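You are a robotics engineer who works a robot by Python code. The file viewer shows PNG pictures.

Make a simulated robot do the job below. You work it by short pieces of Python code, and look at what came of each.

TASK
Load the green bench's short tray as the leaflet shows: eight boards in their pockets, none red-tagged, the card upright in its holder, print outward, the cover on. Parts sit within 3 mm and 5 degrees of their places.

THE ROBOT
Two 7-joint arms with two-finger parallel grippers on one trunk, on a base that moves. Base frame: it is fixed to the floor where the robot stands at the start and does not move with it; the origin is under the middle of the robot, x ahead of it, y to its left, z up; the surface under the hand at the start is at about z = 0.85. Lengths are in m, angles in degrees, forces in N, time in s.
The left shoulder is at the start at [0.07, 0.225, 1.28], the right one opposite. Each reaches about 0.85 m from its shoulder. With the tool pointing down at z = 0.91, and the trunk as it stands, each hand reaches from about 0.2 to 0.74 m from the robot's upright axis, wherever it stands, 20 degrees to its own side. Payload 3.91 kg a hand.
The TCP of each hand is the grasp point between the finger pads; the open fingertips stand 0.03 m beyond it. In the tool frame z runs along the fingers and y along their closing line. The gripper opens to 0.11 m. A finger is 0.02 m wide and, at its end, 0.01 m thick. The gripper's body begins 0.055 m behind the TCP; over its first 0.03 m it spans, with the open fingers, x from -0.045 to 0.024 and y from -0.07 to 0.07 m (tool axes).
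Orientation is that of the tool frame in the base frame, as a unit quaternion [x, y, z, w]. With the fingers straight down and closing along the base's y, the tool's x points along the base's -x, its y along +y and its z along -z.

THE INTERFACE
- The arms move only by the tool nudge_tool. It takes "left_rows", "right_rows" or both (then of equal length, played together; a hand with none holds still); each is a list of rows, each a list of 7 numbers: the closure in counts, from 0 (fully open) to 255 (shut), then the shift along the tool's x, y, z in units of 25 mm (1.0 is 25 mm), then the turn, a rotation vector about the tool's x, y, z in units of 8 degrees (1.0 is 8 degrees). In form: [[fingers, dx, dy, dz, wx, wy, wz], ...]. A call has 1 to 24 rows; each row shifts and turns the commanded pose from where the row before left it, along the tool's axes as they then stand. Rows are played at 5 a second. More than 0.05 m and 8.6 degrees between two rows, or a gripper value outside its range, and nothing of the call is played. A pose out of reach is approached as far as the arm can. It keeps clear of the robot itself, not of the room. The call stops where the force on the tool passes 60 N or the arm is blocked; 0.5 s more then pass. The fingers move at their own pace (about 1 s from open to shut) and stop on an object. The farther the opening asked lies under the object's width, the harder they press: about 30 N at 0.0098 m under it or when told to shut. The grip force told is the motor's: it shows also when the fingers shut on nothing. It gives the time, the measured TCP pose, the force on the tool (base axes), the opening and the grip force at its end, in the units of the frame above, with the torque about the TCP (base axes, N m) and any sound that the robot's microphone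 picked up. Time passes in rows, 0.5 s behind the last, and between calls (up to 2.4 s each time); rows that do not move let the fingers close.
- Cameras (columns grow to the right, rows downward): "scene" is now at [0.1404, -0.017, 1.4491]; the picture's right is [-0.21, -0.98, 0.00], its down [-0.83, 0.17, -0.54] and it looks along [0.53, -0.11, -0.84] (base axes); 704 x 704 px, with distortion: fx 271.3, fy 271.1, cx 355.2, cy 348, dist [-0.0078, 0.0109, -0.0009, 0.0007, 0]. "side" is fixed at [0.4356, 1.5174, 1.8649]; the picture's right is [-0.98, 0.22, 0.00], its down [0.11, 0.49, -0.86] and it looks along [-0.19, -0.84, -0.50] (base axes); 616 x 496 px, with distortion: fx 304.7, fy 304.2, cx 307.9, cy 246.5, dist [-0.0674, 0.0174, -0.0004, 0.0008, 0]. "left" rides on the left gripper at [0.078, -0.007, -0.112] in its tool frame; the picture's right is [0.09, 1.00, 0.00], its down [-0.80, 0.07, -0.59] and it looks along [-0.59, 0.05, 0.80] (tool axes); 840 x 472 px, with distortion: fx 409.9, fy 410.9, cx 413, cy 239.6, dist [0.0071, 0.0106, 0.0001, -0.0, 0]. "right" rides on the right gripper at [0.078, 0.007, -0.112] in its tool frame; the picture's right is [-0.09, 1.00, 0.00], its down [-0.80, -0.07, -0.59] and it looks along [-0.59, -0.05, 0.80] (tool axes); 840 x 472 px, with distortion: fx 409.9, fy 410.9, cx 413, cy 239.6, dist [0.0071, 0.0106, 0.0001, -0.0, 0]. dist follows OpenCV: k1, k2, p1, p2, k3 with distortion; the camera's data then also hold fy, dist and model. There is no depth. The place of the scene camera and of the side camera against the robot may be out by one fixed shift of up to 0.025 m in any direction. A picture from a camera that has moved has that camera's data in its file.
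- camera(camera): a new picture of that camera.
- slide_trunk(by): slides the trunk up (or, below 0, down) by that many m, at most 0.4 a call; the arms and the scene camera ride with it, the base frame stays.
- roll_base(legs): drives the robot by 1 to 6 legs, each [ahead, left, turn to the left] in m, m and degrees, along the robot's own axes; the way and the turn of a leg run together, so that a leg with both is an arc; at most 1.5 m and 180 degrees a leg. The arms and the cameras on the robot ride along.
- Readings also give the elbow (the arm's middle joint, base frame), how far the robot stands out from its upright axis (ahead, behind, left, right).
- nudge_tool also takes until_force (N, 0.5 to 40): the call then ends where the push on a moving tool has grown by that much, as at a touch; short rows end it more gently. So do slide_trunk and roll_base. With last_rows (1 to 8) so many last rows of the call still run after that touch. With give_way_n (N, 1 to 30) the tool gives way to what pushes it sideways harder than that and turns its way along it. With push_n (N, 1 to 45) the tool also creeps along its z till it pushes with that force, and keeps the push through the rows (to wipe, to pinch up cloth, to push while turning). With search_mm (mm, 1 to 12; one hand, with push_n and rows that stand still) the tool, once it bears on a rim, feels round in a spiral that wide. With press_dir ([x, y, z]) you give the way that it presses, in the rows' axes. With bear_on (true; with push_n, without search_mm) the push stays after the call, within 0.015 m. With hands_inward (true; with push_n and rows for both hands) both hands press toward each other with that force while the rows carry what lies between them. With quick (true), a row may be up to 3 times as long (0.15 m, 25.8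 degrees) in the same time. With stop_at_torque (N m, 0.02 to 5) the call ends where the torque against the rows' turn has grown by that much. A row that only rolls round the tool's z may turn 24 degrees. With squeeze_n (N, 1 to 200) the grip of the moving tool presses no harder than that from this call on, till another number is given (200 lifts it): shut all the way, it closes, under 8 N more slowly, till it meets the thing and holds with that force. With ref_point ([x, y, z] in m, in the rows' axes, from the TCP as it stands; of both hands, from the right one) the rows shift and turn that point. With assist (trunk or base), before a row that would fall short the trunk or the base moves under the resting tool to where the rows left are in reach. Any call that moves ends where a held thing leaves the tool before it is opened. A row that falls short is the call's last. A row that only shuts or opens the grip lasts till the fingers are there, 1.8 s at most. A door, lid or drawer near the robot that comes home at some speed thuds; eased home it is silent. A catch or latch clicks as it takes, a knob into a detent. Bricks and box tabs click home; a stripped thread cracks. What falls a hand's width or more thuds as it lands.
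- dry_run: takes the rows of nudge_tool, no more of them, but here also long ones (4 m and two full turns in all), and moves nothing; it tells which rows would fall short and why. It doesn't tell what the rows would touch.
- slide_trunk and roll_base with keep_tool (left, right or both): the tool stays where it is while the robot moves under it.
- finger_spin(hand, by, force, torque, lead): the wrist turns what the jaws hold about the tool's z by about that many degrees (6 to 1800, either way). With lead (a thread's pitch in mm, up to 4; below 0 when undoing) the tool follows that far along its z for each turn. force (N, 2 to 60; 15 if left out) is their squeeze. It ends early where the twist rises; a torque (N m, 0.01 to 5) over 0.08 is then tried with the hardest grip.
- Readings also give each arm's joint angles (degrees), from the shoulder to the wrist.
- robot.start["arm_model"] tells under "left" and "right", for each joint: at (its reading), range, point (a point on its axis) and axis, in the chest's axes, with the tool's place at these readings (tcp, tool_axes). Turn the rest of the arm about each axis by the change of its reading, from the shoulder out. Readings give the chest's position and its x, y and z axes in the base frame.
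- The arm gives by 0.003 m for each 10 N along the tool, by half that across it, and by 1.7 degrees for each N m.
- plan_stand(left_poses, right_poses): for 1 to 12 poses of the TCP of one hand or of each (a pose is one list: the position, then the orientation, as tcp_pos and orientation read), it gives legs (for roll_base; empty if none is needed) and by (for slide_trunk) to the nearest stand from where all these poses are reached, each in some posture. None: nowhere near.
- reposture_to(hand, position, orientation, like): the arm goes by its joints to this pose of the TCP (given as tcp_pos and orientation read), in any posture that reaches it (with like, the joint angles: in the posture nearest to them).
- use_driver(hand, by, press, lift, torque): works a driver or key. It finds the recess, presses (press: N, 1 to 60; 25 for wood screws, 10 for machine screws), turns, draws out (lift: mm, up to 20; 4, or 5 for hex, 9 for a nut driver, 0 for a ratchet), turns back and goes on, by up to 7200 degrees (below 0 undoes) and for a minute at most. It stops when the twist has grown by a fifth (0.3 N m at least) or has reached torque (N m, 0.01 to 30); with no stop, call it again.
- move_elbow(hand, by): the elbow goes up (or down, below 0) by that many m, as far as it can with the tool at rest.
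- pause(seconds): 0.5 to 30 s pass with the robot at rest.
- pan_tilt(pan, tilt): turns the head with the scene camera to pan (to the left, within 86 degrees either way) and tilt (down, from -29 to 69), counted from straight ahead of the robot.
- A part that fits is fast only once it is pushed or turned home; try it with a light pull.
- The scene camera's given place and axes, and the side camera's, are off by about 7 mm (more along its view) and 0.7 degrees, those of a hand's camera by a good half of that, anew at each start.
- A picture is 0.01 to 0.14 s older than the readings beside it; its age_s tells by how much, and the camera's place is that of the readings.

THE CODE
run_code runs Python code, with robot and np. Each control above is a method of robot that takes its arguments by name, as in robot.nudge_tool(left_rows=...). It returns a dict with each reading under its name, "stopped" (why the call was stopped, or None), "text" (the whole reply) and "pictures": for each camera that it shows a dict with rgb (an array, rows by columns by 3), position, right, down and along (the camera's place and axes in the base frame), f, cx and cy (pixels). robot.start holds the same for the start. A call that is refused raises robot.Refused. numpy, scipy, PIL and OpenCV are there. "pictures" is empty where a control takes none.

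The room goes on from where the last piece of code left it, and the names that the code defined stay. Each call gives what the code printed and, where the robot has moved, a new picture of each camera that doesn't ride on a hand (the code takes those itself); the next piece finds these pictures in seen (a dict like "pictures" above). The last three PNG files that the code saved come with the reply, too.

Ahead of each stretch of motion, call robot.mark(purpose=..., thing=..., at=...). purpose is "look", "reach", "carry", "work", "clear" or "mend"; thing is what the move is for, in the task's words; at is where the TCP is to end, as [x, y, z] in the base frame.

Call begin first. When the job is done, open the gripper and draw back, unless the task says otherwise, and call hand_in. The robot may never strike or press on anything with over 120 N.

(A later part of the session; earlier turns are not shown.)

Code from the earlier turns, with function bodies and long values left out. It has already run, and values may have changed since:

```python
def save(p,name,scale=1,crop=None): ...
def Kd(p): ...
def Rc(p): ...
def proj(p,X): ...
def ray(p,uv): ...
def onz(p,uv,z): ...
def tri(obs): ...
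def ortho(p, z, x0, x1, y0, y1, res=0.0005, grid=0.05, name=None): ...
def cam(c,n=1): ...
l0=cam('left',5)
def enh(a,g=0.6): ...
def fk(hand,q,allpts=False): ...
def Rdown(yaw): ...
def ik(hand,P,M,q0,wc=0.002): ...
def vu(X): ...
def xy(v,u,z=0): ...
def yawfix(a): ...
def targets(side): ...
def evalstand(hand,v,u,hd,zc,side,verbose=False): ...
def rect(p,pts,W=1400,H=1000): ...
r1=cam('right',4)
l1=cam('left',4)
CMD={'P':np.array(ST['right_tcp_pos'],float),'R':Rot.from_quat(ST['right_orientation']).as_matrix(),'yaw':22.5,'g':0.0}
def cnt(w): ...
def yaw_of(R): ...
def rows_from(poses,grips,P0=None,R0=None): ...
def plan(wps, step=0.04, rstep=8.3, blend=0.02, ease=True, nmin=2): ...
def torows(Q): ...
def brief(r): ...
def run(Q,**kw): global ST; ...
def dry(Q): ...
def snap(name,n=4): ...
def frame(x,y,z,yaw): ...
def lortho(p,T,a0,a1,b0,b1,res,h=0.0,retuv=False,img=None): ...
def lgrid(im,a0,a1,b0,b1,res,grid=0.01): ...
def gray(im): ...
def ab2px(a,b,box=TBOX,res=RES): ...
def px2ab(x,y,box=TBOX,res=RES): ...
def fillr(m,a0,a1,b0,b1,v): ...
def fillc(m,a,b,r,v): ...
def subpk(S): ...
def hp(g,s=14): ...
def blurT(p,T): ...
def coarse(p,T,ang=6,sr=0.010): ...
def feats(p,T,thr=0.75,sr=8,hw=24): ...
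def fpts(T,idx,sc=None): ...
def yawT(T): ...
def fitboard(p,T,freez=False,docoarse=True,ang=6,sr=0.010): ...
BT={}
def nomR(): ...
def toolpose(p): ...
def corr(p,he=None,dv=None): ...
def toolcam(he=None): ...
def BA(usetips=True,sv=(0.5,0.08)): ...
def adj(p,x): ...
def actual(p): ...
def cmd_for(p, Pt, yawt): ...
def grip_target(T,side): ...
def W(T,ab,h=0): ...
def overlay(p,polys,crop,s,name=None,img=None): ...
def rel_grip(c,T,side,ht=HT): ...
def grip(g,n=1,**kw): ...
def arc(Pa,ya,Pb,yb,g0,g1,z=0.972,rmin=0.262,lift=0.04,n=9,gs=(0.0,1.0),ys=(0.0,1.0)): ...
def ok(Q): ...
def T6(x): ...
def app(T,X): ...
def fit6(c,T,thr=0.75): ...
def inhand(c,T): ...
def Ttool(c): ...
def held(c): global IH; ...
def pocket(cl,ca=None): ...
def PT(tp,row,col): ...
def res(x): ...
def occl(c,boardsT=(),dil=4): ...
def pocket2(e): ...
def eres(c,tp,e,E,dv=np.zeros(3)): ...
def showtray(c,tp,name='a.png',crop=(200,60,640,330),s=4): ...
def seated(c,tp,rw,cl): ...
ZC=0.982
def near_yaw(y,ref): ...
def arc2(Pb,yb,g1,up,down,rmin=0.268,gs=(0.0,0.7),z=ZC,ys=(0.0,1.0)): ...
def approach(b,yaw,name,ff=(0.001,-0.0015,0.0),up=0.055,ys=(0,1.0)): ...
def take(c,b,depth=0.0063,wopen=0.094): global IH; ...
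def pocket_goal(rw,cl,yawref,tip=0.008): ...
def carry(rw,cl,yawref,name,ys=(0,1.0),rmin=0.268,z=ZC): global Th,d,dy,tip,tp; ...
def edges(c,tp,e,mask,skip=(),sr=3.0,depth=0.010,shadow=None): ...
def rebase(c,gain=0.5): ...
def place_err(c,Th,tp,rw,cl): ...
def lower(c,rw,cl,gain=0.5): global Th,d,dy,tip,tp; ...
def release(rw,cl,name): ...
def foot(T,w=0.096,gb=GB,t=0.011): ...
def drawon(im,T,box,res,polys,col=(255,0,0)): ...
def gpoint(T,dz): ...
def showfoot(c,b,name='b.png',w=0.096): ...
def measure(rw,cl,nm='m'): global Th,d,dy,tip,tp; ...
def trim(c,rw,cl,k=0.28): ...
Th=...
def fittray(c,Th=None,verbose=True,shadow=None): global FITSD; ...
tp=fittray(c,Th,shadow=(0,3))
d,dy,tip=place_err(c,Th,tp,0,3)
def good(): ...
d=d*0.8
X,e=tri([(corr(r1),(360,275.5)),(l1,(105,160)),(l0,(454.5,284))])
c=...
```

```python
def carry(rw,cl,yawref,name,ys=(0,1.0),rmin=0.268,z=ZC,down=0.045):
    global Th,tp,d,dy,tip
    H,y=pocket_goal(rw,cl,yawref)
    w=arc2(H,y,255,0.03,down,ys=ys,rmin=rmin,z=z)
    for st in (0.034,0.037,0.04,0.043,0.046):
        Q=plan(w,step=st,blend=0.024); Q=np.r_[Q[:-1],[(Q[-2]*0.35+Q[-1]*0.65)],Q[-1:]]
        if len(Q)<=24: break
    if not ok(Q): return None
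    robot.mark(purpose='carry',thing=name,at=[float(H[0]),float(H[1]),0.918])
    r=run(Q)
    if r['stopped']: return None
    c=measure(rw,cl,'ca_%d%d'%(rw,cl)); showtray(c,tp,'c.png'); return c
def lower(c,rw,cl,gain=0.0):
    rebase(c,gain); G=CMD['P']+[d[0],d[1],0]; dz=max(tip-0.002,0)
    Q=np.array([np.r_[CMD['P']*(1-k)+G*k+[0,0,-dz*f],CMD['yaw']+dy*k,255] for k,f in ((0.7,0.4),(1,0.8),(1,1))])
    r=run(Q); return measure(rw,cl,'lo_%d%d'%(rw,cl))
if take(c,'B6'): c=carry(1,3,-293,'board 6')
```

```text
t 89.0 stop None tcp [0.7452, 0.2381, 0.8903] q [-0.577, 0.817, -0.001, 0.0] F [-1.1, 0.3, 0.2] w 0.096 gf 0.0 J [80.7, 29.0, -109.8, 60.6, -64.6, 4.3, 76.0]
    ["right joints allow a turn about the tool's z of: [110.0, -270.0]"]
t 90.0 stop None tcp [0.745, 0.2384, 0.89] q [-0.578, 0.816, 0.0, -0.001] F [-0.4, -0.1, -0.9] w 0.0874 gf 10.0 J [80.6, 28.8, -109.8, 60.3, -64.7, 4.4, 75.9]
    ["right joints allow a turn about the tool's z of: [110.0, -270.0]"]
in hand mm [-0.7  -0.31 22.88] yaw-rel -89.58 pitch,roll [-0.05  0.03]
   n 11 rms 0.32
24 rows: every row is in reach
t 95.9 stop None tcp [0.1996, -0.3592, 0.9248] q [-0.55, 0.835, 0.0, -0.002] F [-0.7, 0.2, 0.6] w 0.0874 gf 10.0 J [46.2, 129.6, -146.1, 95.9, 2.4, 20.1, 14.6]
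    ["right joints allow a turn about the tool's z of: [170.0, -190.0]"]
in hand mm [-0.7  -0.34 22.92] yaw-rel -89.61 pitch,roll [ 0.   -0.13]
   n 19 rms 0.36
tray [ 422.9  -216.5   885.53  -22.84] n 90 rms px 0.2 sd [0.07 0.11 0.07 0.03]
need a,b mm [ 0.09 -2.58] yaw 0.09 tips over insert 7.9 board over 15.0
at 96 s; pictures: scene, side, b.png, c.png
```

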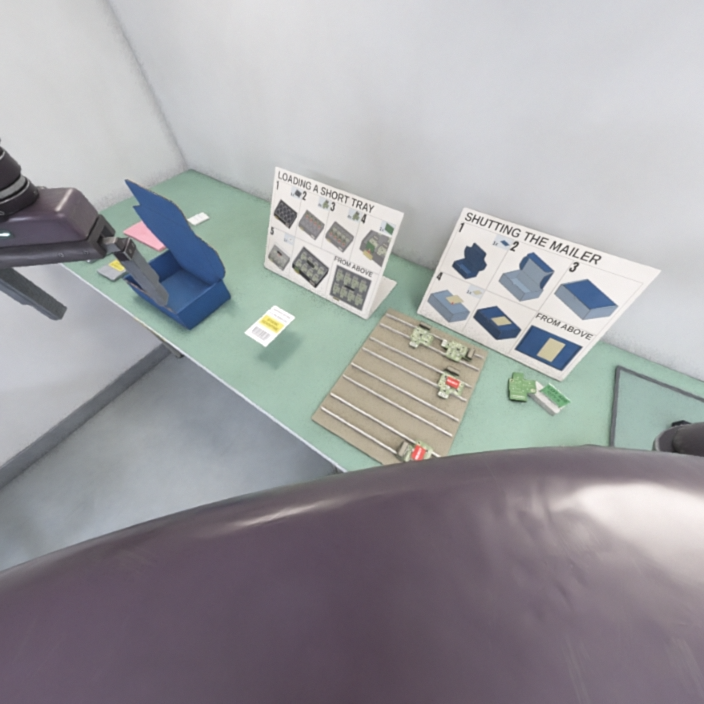

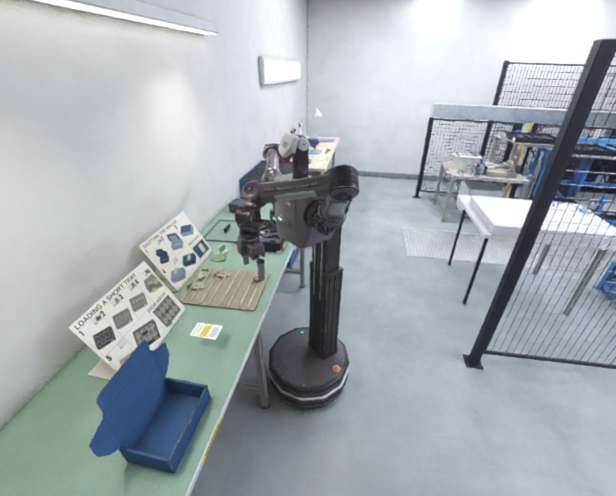

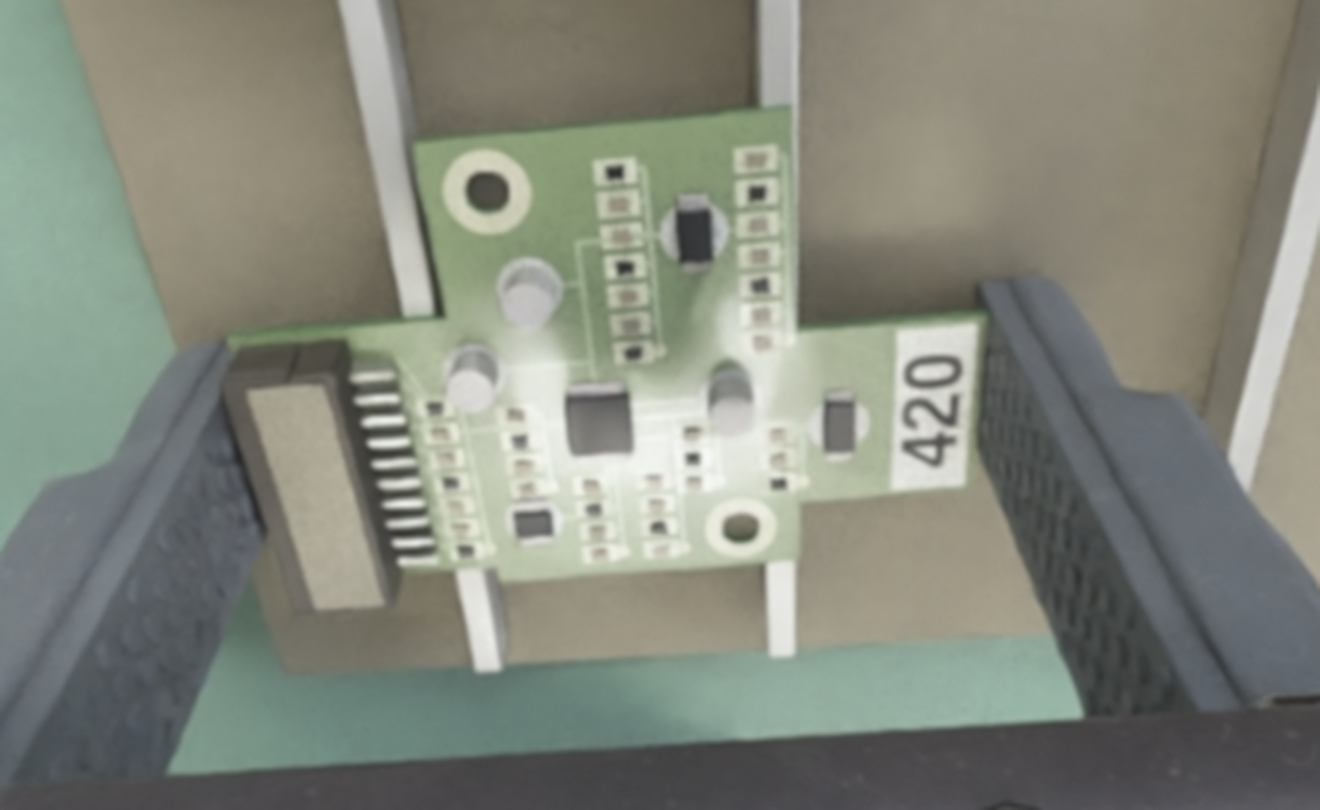

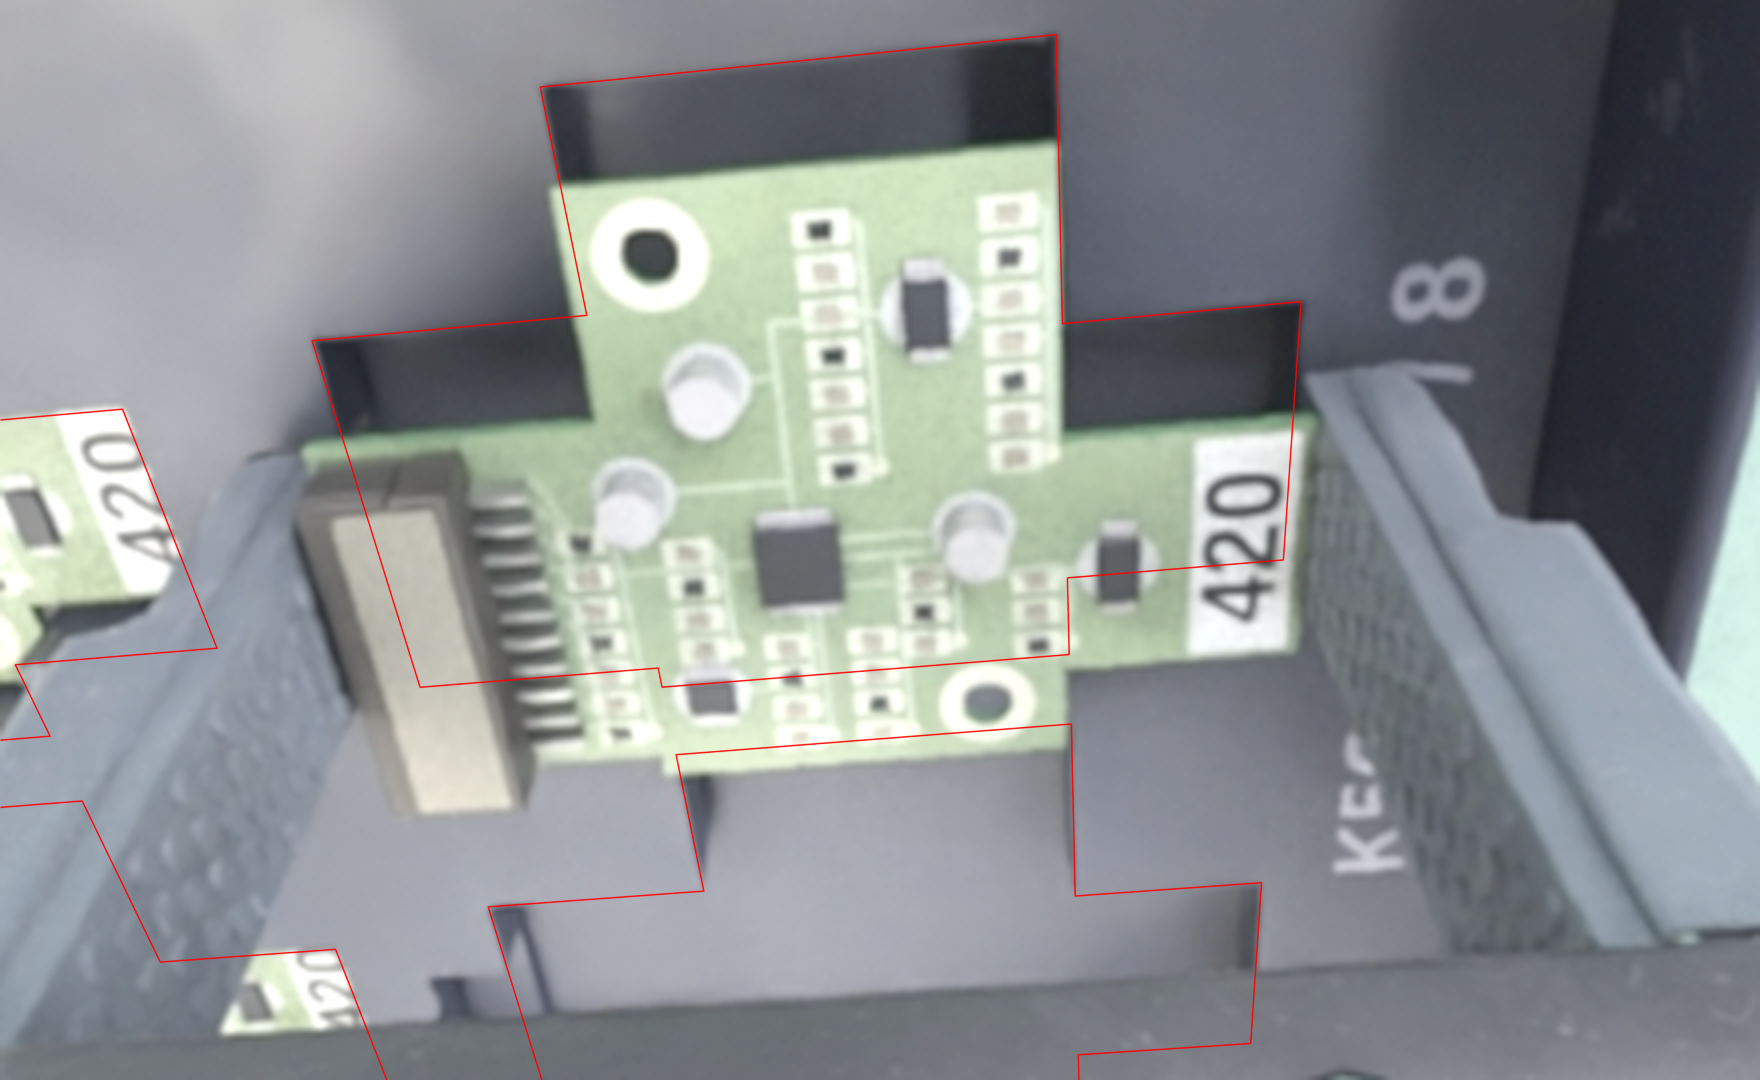

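```python
def put(c,rw,cl,name):
    c=lower(c,rw,cl)
    if not good() and tip<0.004 and np.linalg.norm(d[:2])<0.0025: c=trim(c,rw,cl,0.8)
    if good(): return release(rw,cl,name),True
    return c,False
c,done=put(c,1,3,'board 6'); print(done)
```

```text
t 96.7 stop None tcp [0.199, -0.3613, 0.9183] q [-0.55, 0.835, 0.001, -0.001] F [0.1, -0.1, -0.9] w 0.0874 gf 9.3 J [48.2, 130.1, -146.5, 94.8, 0.8, 20.4, 13.5]
    ["right joints allow a turn about the tool's z of: [180.0, -180.0]"]
in hand mm [-0.7  -0.34 22.93] yaw-rel -89.62 pitch,roll [-0.11 -0.1 ]
   n 19 rms 0.35
tray [ 421.83 -215.93  885.78  -22.77] n 74 rms px 0.25 sd [0.09 0.12 0.09 0.03]
need a,b mm [-0.33  0.35] yaw 0.08 tips over insert 2.1 board over 9.1
t 97.8 stop None tcp [0.1993, -0.3615, 0.918] q [-0.551, 0.835, 0.001, 0.001] F [1.0, 0.5, 0.2] w 0.0979 gf 0.0 J [48.4, 130.0, -146.7, 94.6, 1.0, 20.8, 13.5]
    ["right joints allow a turn about the tool's z of: [180.0, -180.0]"]
tray [ 421.71 -216.07  884.84  -22.86] n 73 rms px 0.79 sd [0.11 0.16 0.08 0.04]
seat (1, 3) a,b,z mm [-0.7  -0.6  -9.28] yaw,pitch,roll [-0.11 -0.35 -0.06] n 17 0.29
True
at 98 s; pictures: scene, side, b.png
```

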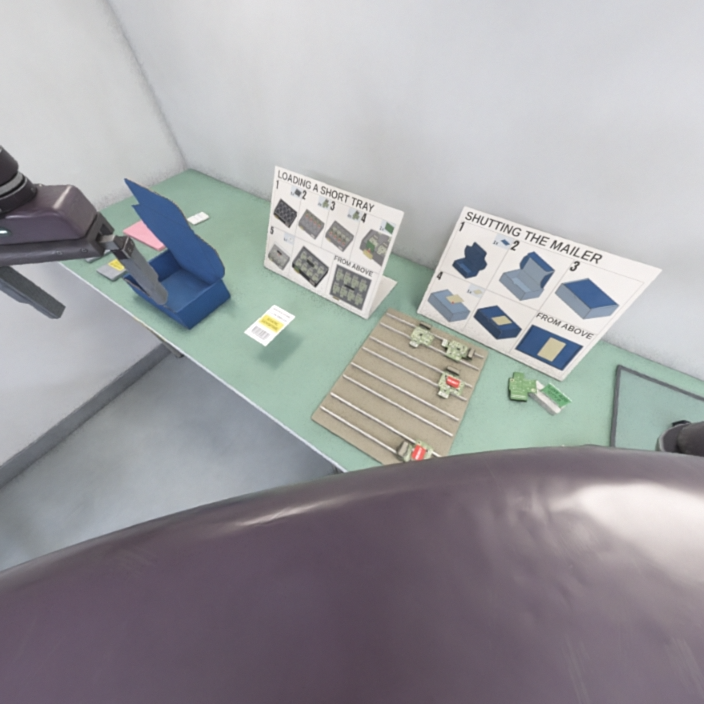

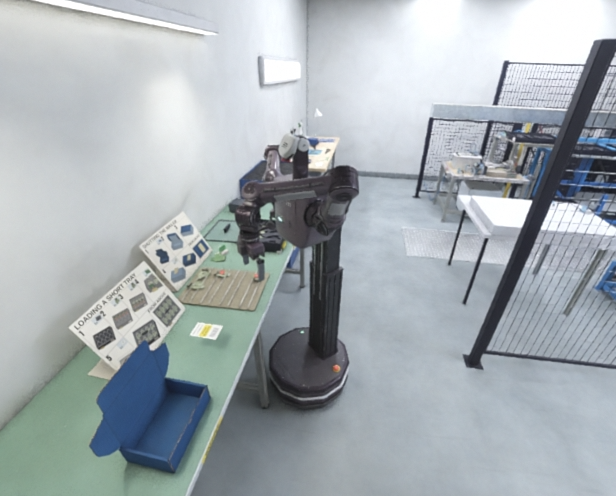

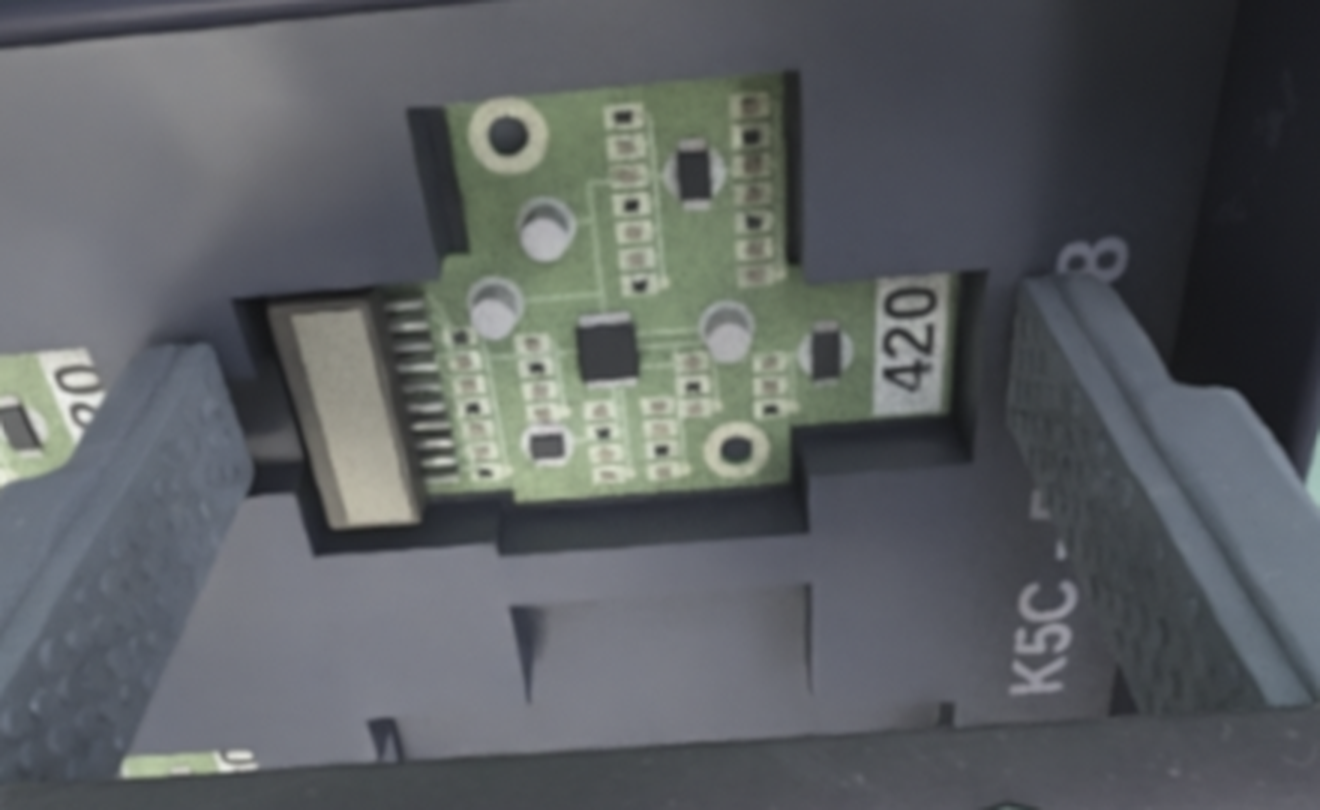

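```python
CURB='B7'
c=approach('B7',near_yaw(yawT(BT['B7'])+90,CMD['yaw']),'board 7',ff=(0,0,-0.001))
if c: showfoot(c,'B7')
```

```text
23 rows: every row is in reach
t 103.8 stop None tcp [0.7136, 0.1677, 0.911] q [-0.555, 0.832, -0.002, 0.0] F [0.6, -0.5, 0.0] w 0.0962 gf 0.0 J [75.1, 46.7, -96.0, 78.4, -71.3, -6.8, 76.2]
    ["right joints allow a turn about the tool's z of: [100.0, -260.0]"]
B7 [0.7545 0.1569 0.8666] -22.36 13 0.31 off [ 5.  -1.5  0.3] yaw off 0.21
at 104 s; pictures: scene, side, a.png, b.png
```

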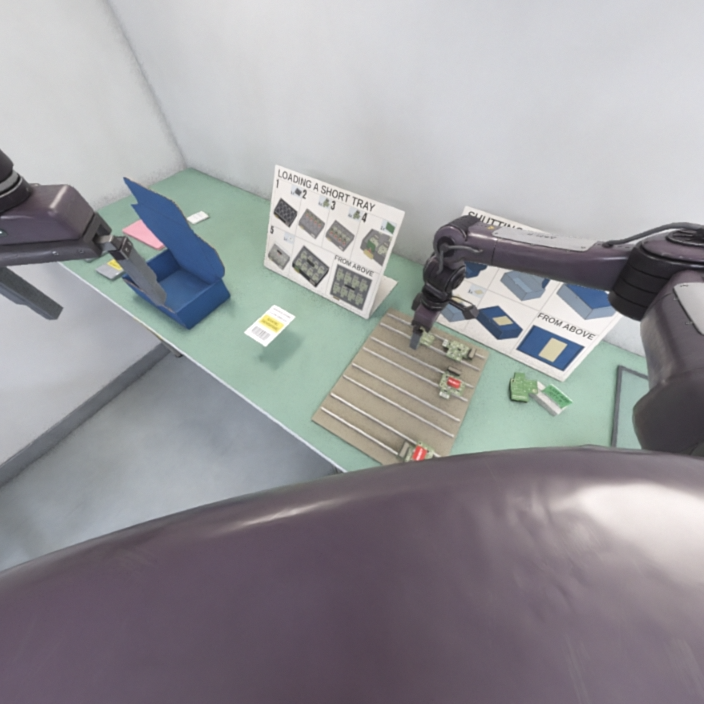

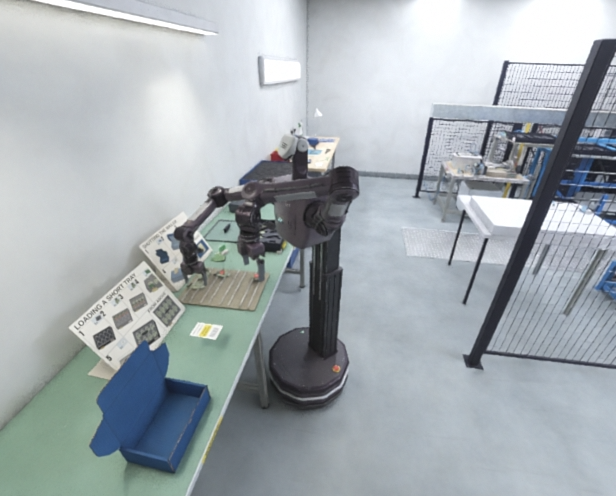

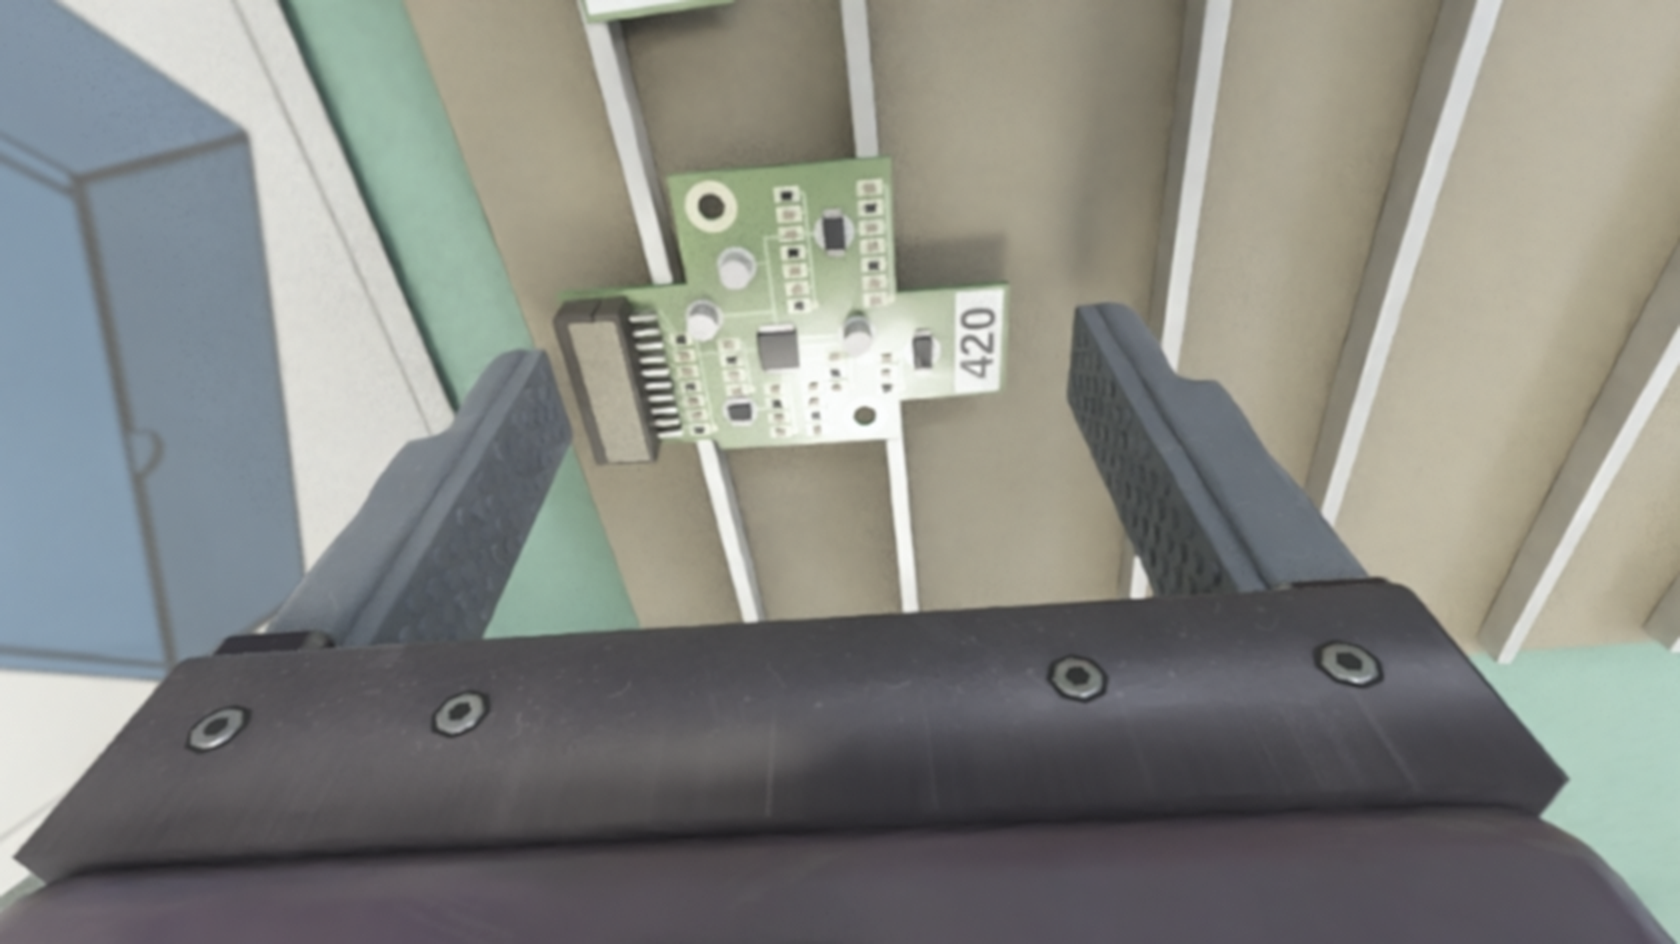

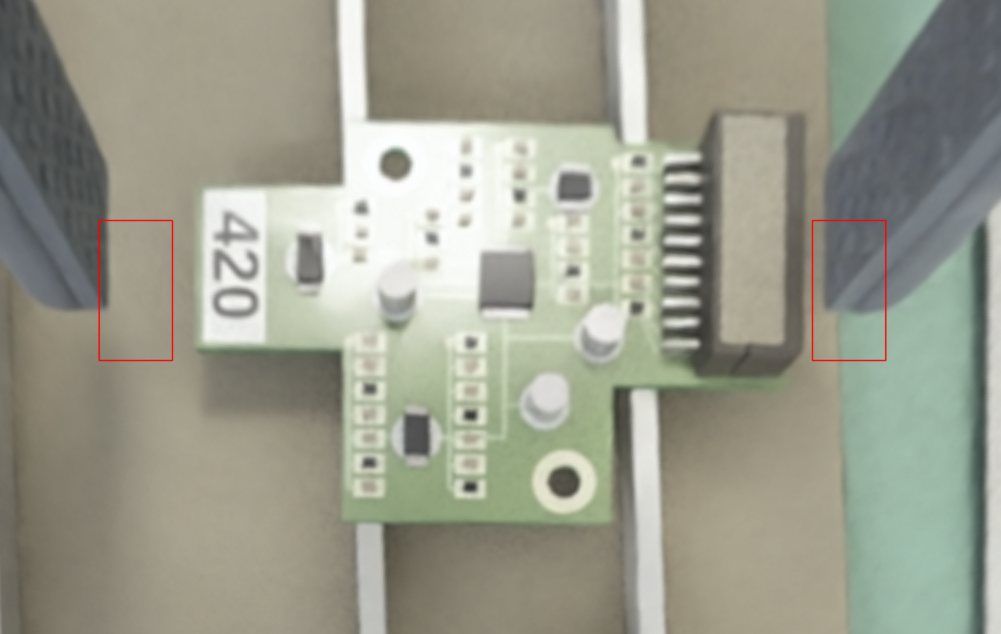

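```python
if take(c,'B7',depth=0.0058):
    c=carry(1,2,-293,'board 7')
    if c: c,done=put(c,1,2,'board 7'); print(done)
```

```text
t 105.2 stop None tcp [0.7208, 0.1667, 0.8916] q [-0.557, 0.831, -0.001, -0.002] F [-0.3, 0.1, 0.8] w 0.0962 gf 0.1 J [73.4, 44.9, -96.7, 74.1, -69.0, -6.4, 73.5]
    ["right joints allow a turn about the tool's z of: [110.0, -260.0]"]
t 106.4 stop None tcp [0.722, 0.1676, 0.891] q [-0.557, 0.83, -0.001, -0.003] F [0.5, 0.4, 0.4] w 0.0873 gf 10.0 J [73.5, 44.7, -96.7, 73.7, -69.2, -6.2, 73.3]
    ["right joints allow a turn about the tool's z of: [110.0, -260.0]"]
in hand mm [ 0.63 -0.31 24.47] yaw-rel -89.66 pitch,roll [-0.08  0.39]
   n 12 rms 0.26
24 rows: every row is in reach
t 112.3 stop None tcp [0.2265, -0.2916, 0.9225] q [-0.55, 0.835, 0.002, -0.002] F [-0.1, -0.4, 0.3] w 0.0873 gf 10.3 J [39.4, 130.6, -139.3, 110.0, 1.6, 10.3, 16.4]
    ["right joints allow a turn about the tool's z of: [170.0, -210.0]"]
in hand mm [ 0.66 -0.33 24.51] yaw-rel -89.73 pitch,roll [-0.07  0.17]
   n 19 rms 0.33
tray [ 421.31 -216.71  885.94  -22.79] n 140 rms px 0.22 sd [0.05 0.05 0.06 0.02]
need a,b mm [ 2.12 -1.1 ] yaw 0.24 tips over insert 6.2 board over 11.7
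t 113.3 stop None tcp [0.2294, -0.294, 0.9192] q [-0.554, 0.832, 0.002, 0.002] F [0.2, 0.0, 1.1] w 0.0873 gf 9.7 J [40.1, 130.1, -140.0, 109.2, 2.2, 10.6, 15.9]
    ["right joints allow a turn about the tool's z of: [170.0, -210.0]"]
in hand mm [ 0.65 -0.33 24.52] yaw-rel -89.73 pitch,roll [-0.17  0.43]
   n 19 rms 0.34
tray [ 422.45 -215.41  885.49  -22.62] n 139 rms px 0.23 sd [0.07 0.05 0.07 0.02]
need a,b mm [0.52 0.5 ] yaw -0.25 tips over insert 3.5 board over 9.0
t 114.0 stop None tcp [0.229, -0.2944, 0.9189] q [-0.555, 0.832, 0.001, 0.002] F [0.1, 0.4, 0.5] w 0.0933 gf 0.0 J [40.2, 130.0, -140.1, 109.0, 2.2, 10.8, 15.9]
    ["right joints allow a turn about the tool's z of: [170.0, -210.0]"]
tray [ 422.31 -216.46  885.43  -22.69] n 136 rms px 0.27 sd [0.04 0.04 0.05 0.01]
seat (1, 2) a,b,z mm [-0.81 -0.05 -9.63] yaw,pitch,roll [-1.53 -0.61 -0.25] n 17 0.3
True
at 114 s; pictures: scene, side, c.png, b.png
```

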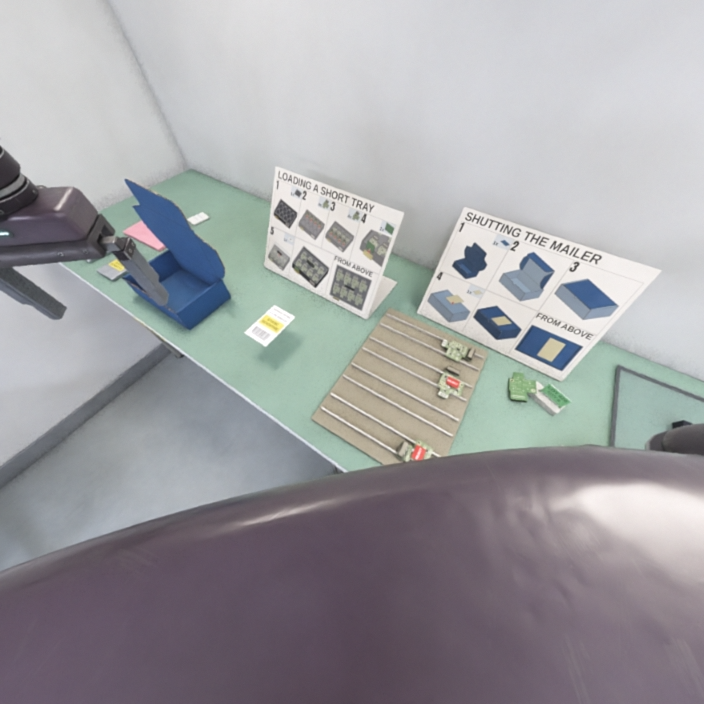

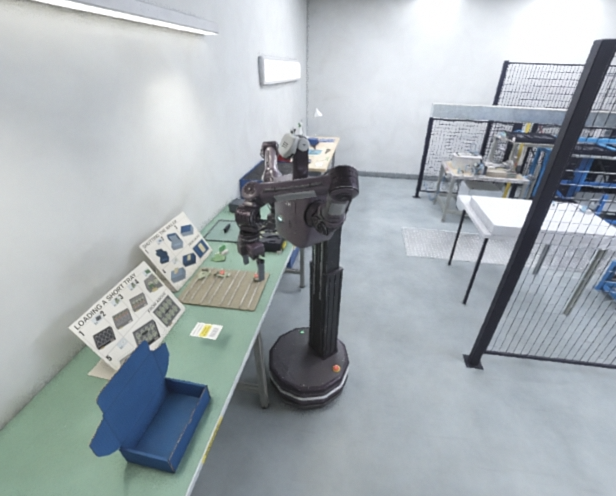

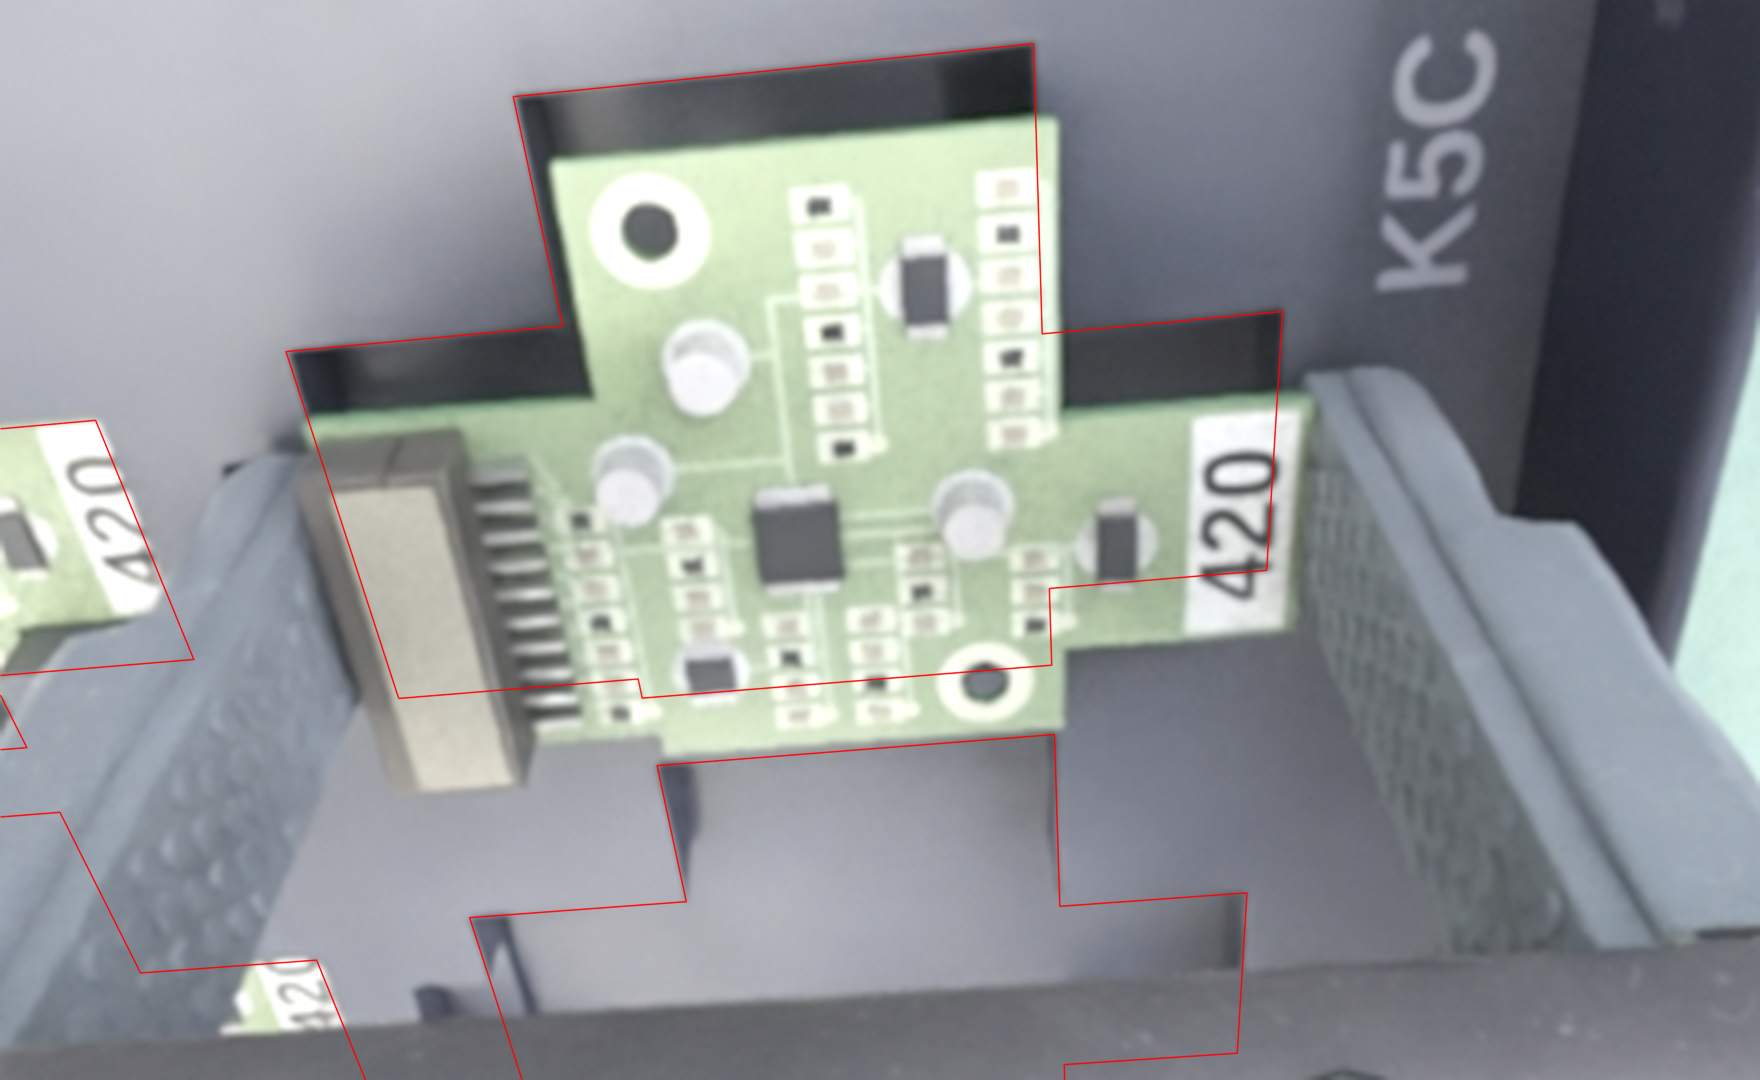

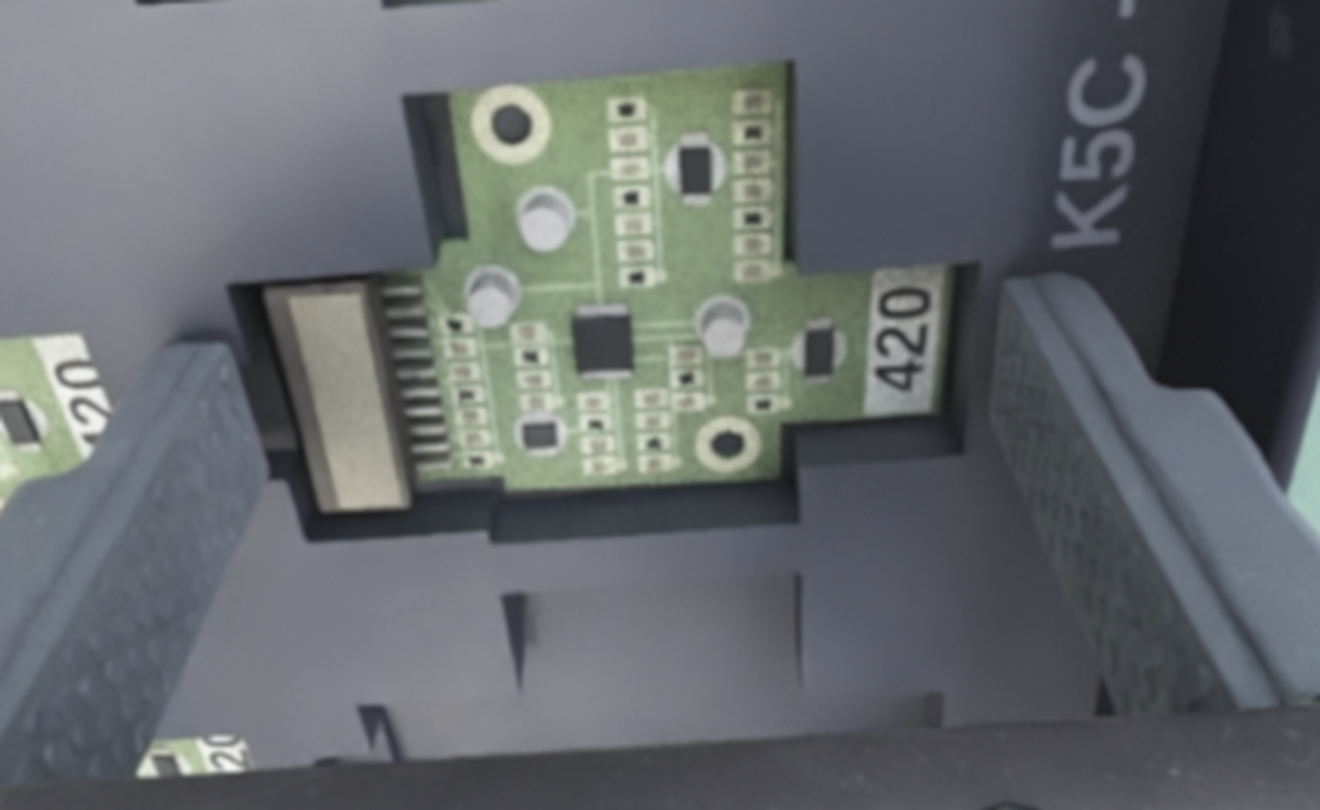

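```python
CURB='B8'
c=approach('B8',near_yaw(yawT(BT['B8'])+90,CMD['yaw']-60),'board 8',ff=(0.002,0,-0.001))
if c: showfoot(c,'B8')
```

```text
19 rows: every row is in reach
t 118.5 stop None tcp [0.6896, 0.0652, 0.9101] q [0.162, 0.987, 0.003, -0.001] F [0.1, 0.0, 0.2] w 0.0957 gf 0.1 J [55.0, 63.4, -71.8, 87.4, -75.2, -14.1, 150.7]
    ["right joints allow a turn about the tool's z of: [20.0, -330.0]"]
B8 [0.6819 0.028  0.8649] -109.9 18 0.24 off [-4.6  0.8  0.5] yaw off -1.19
at 118 s; pictures: scene, side, a.png, b.png
```

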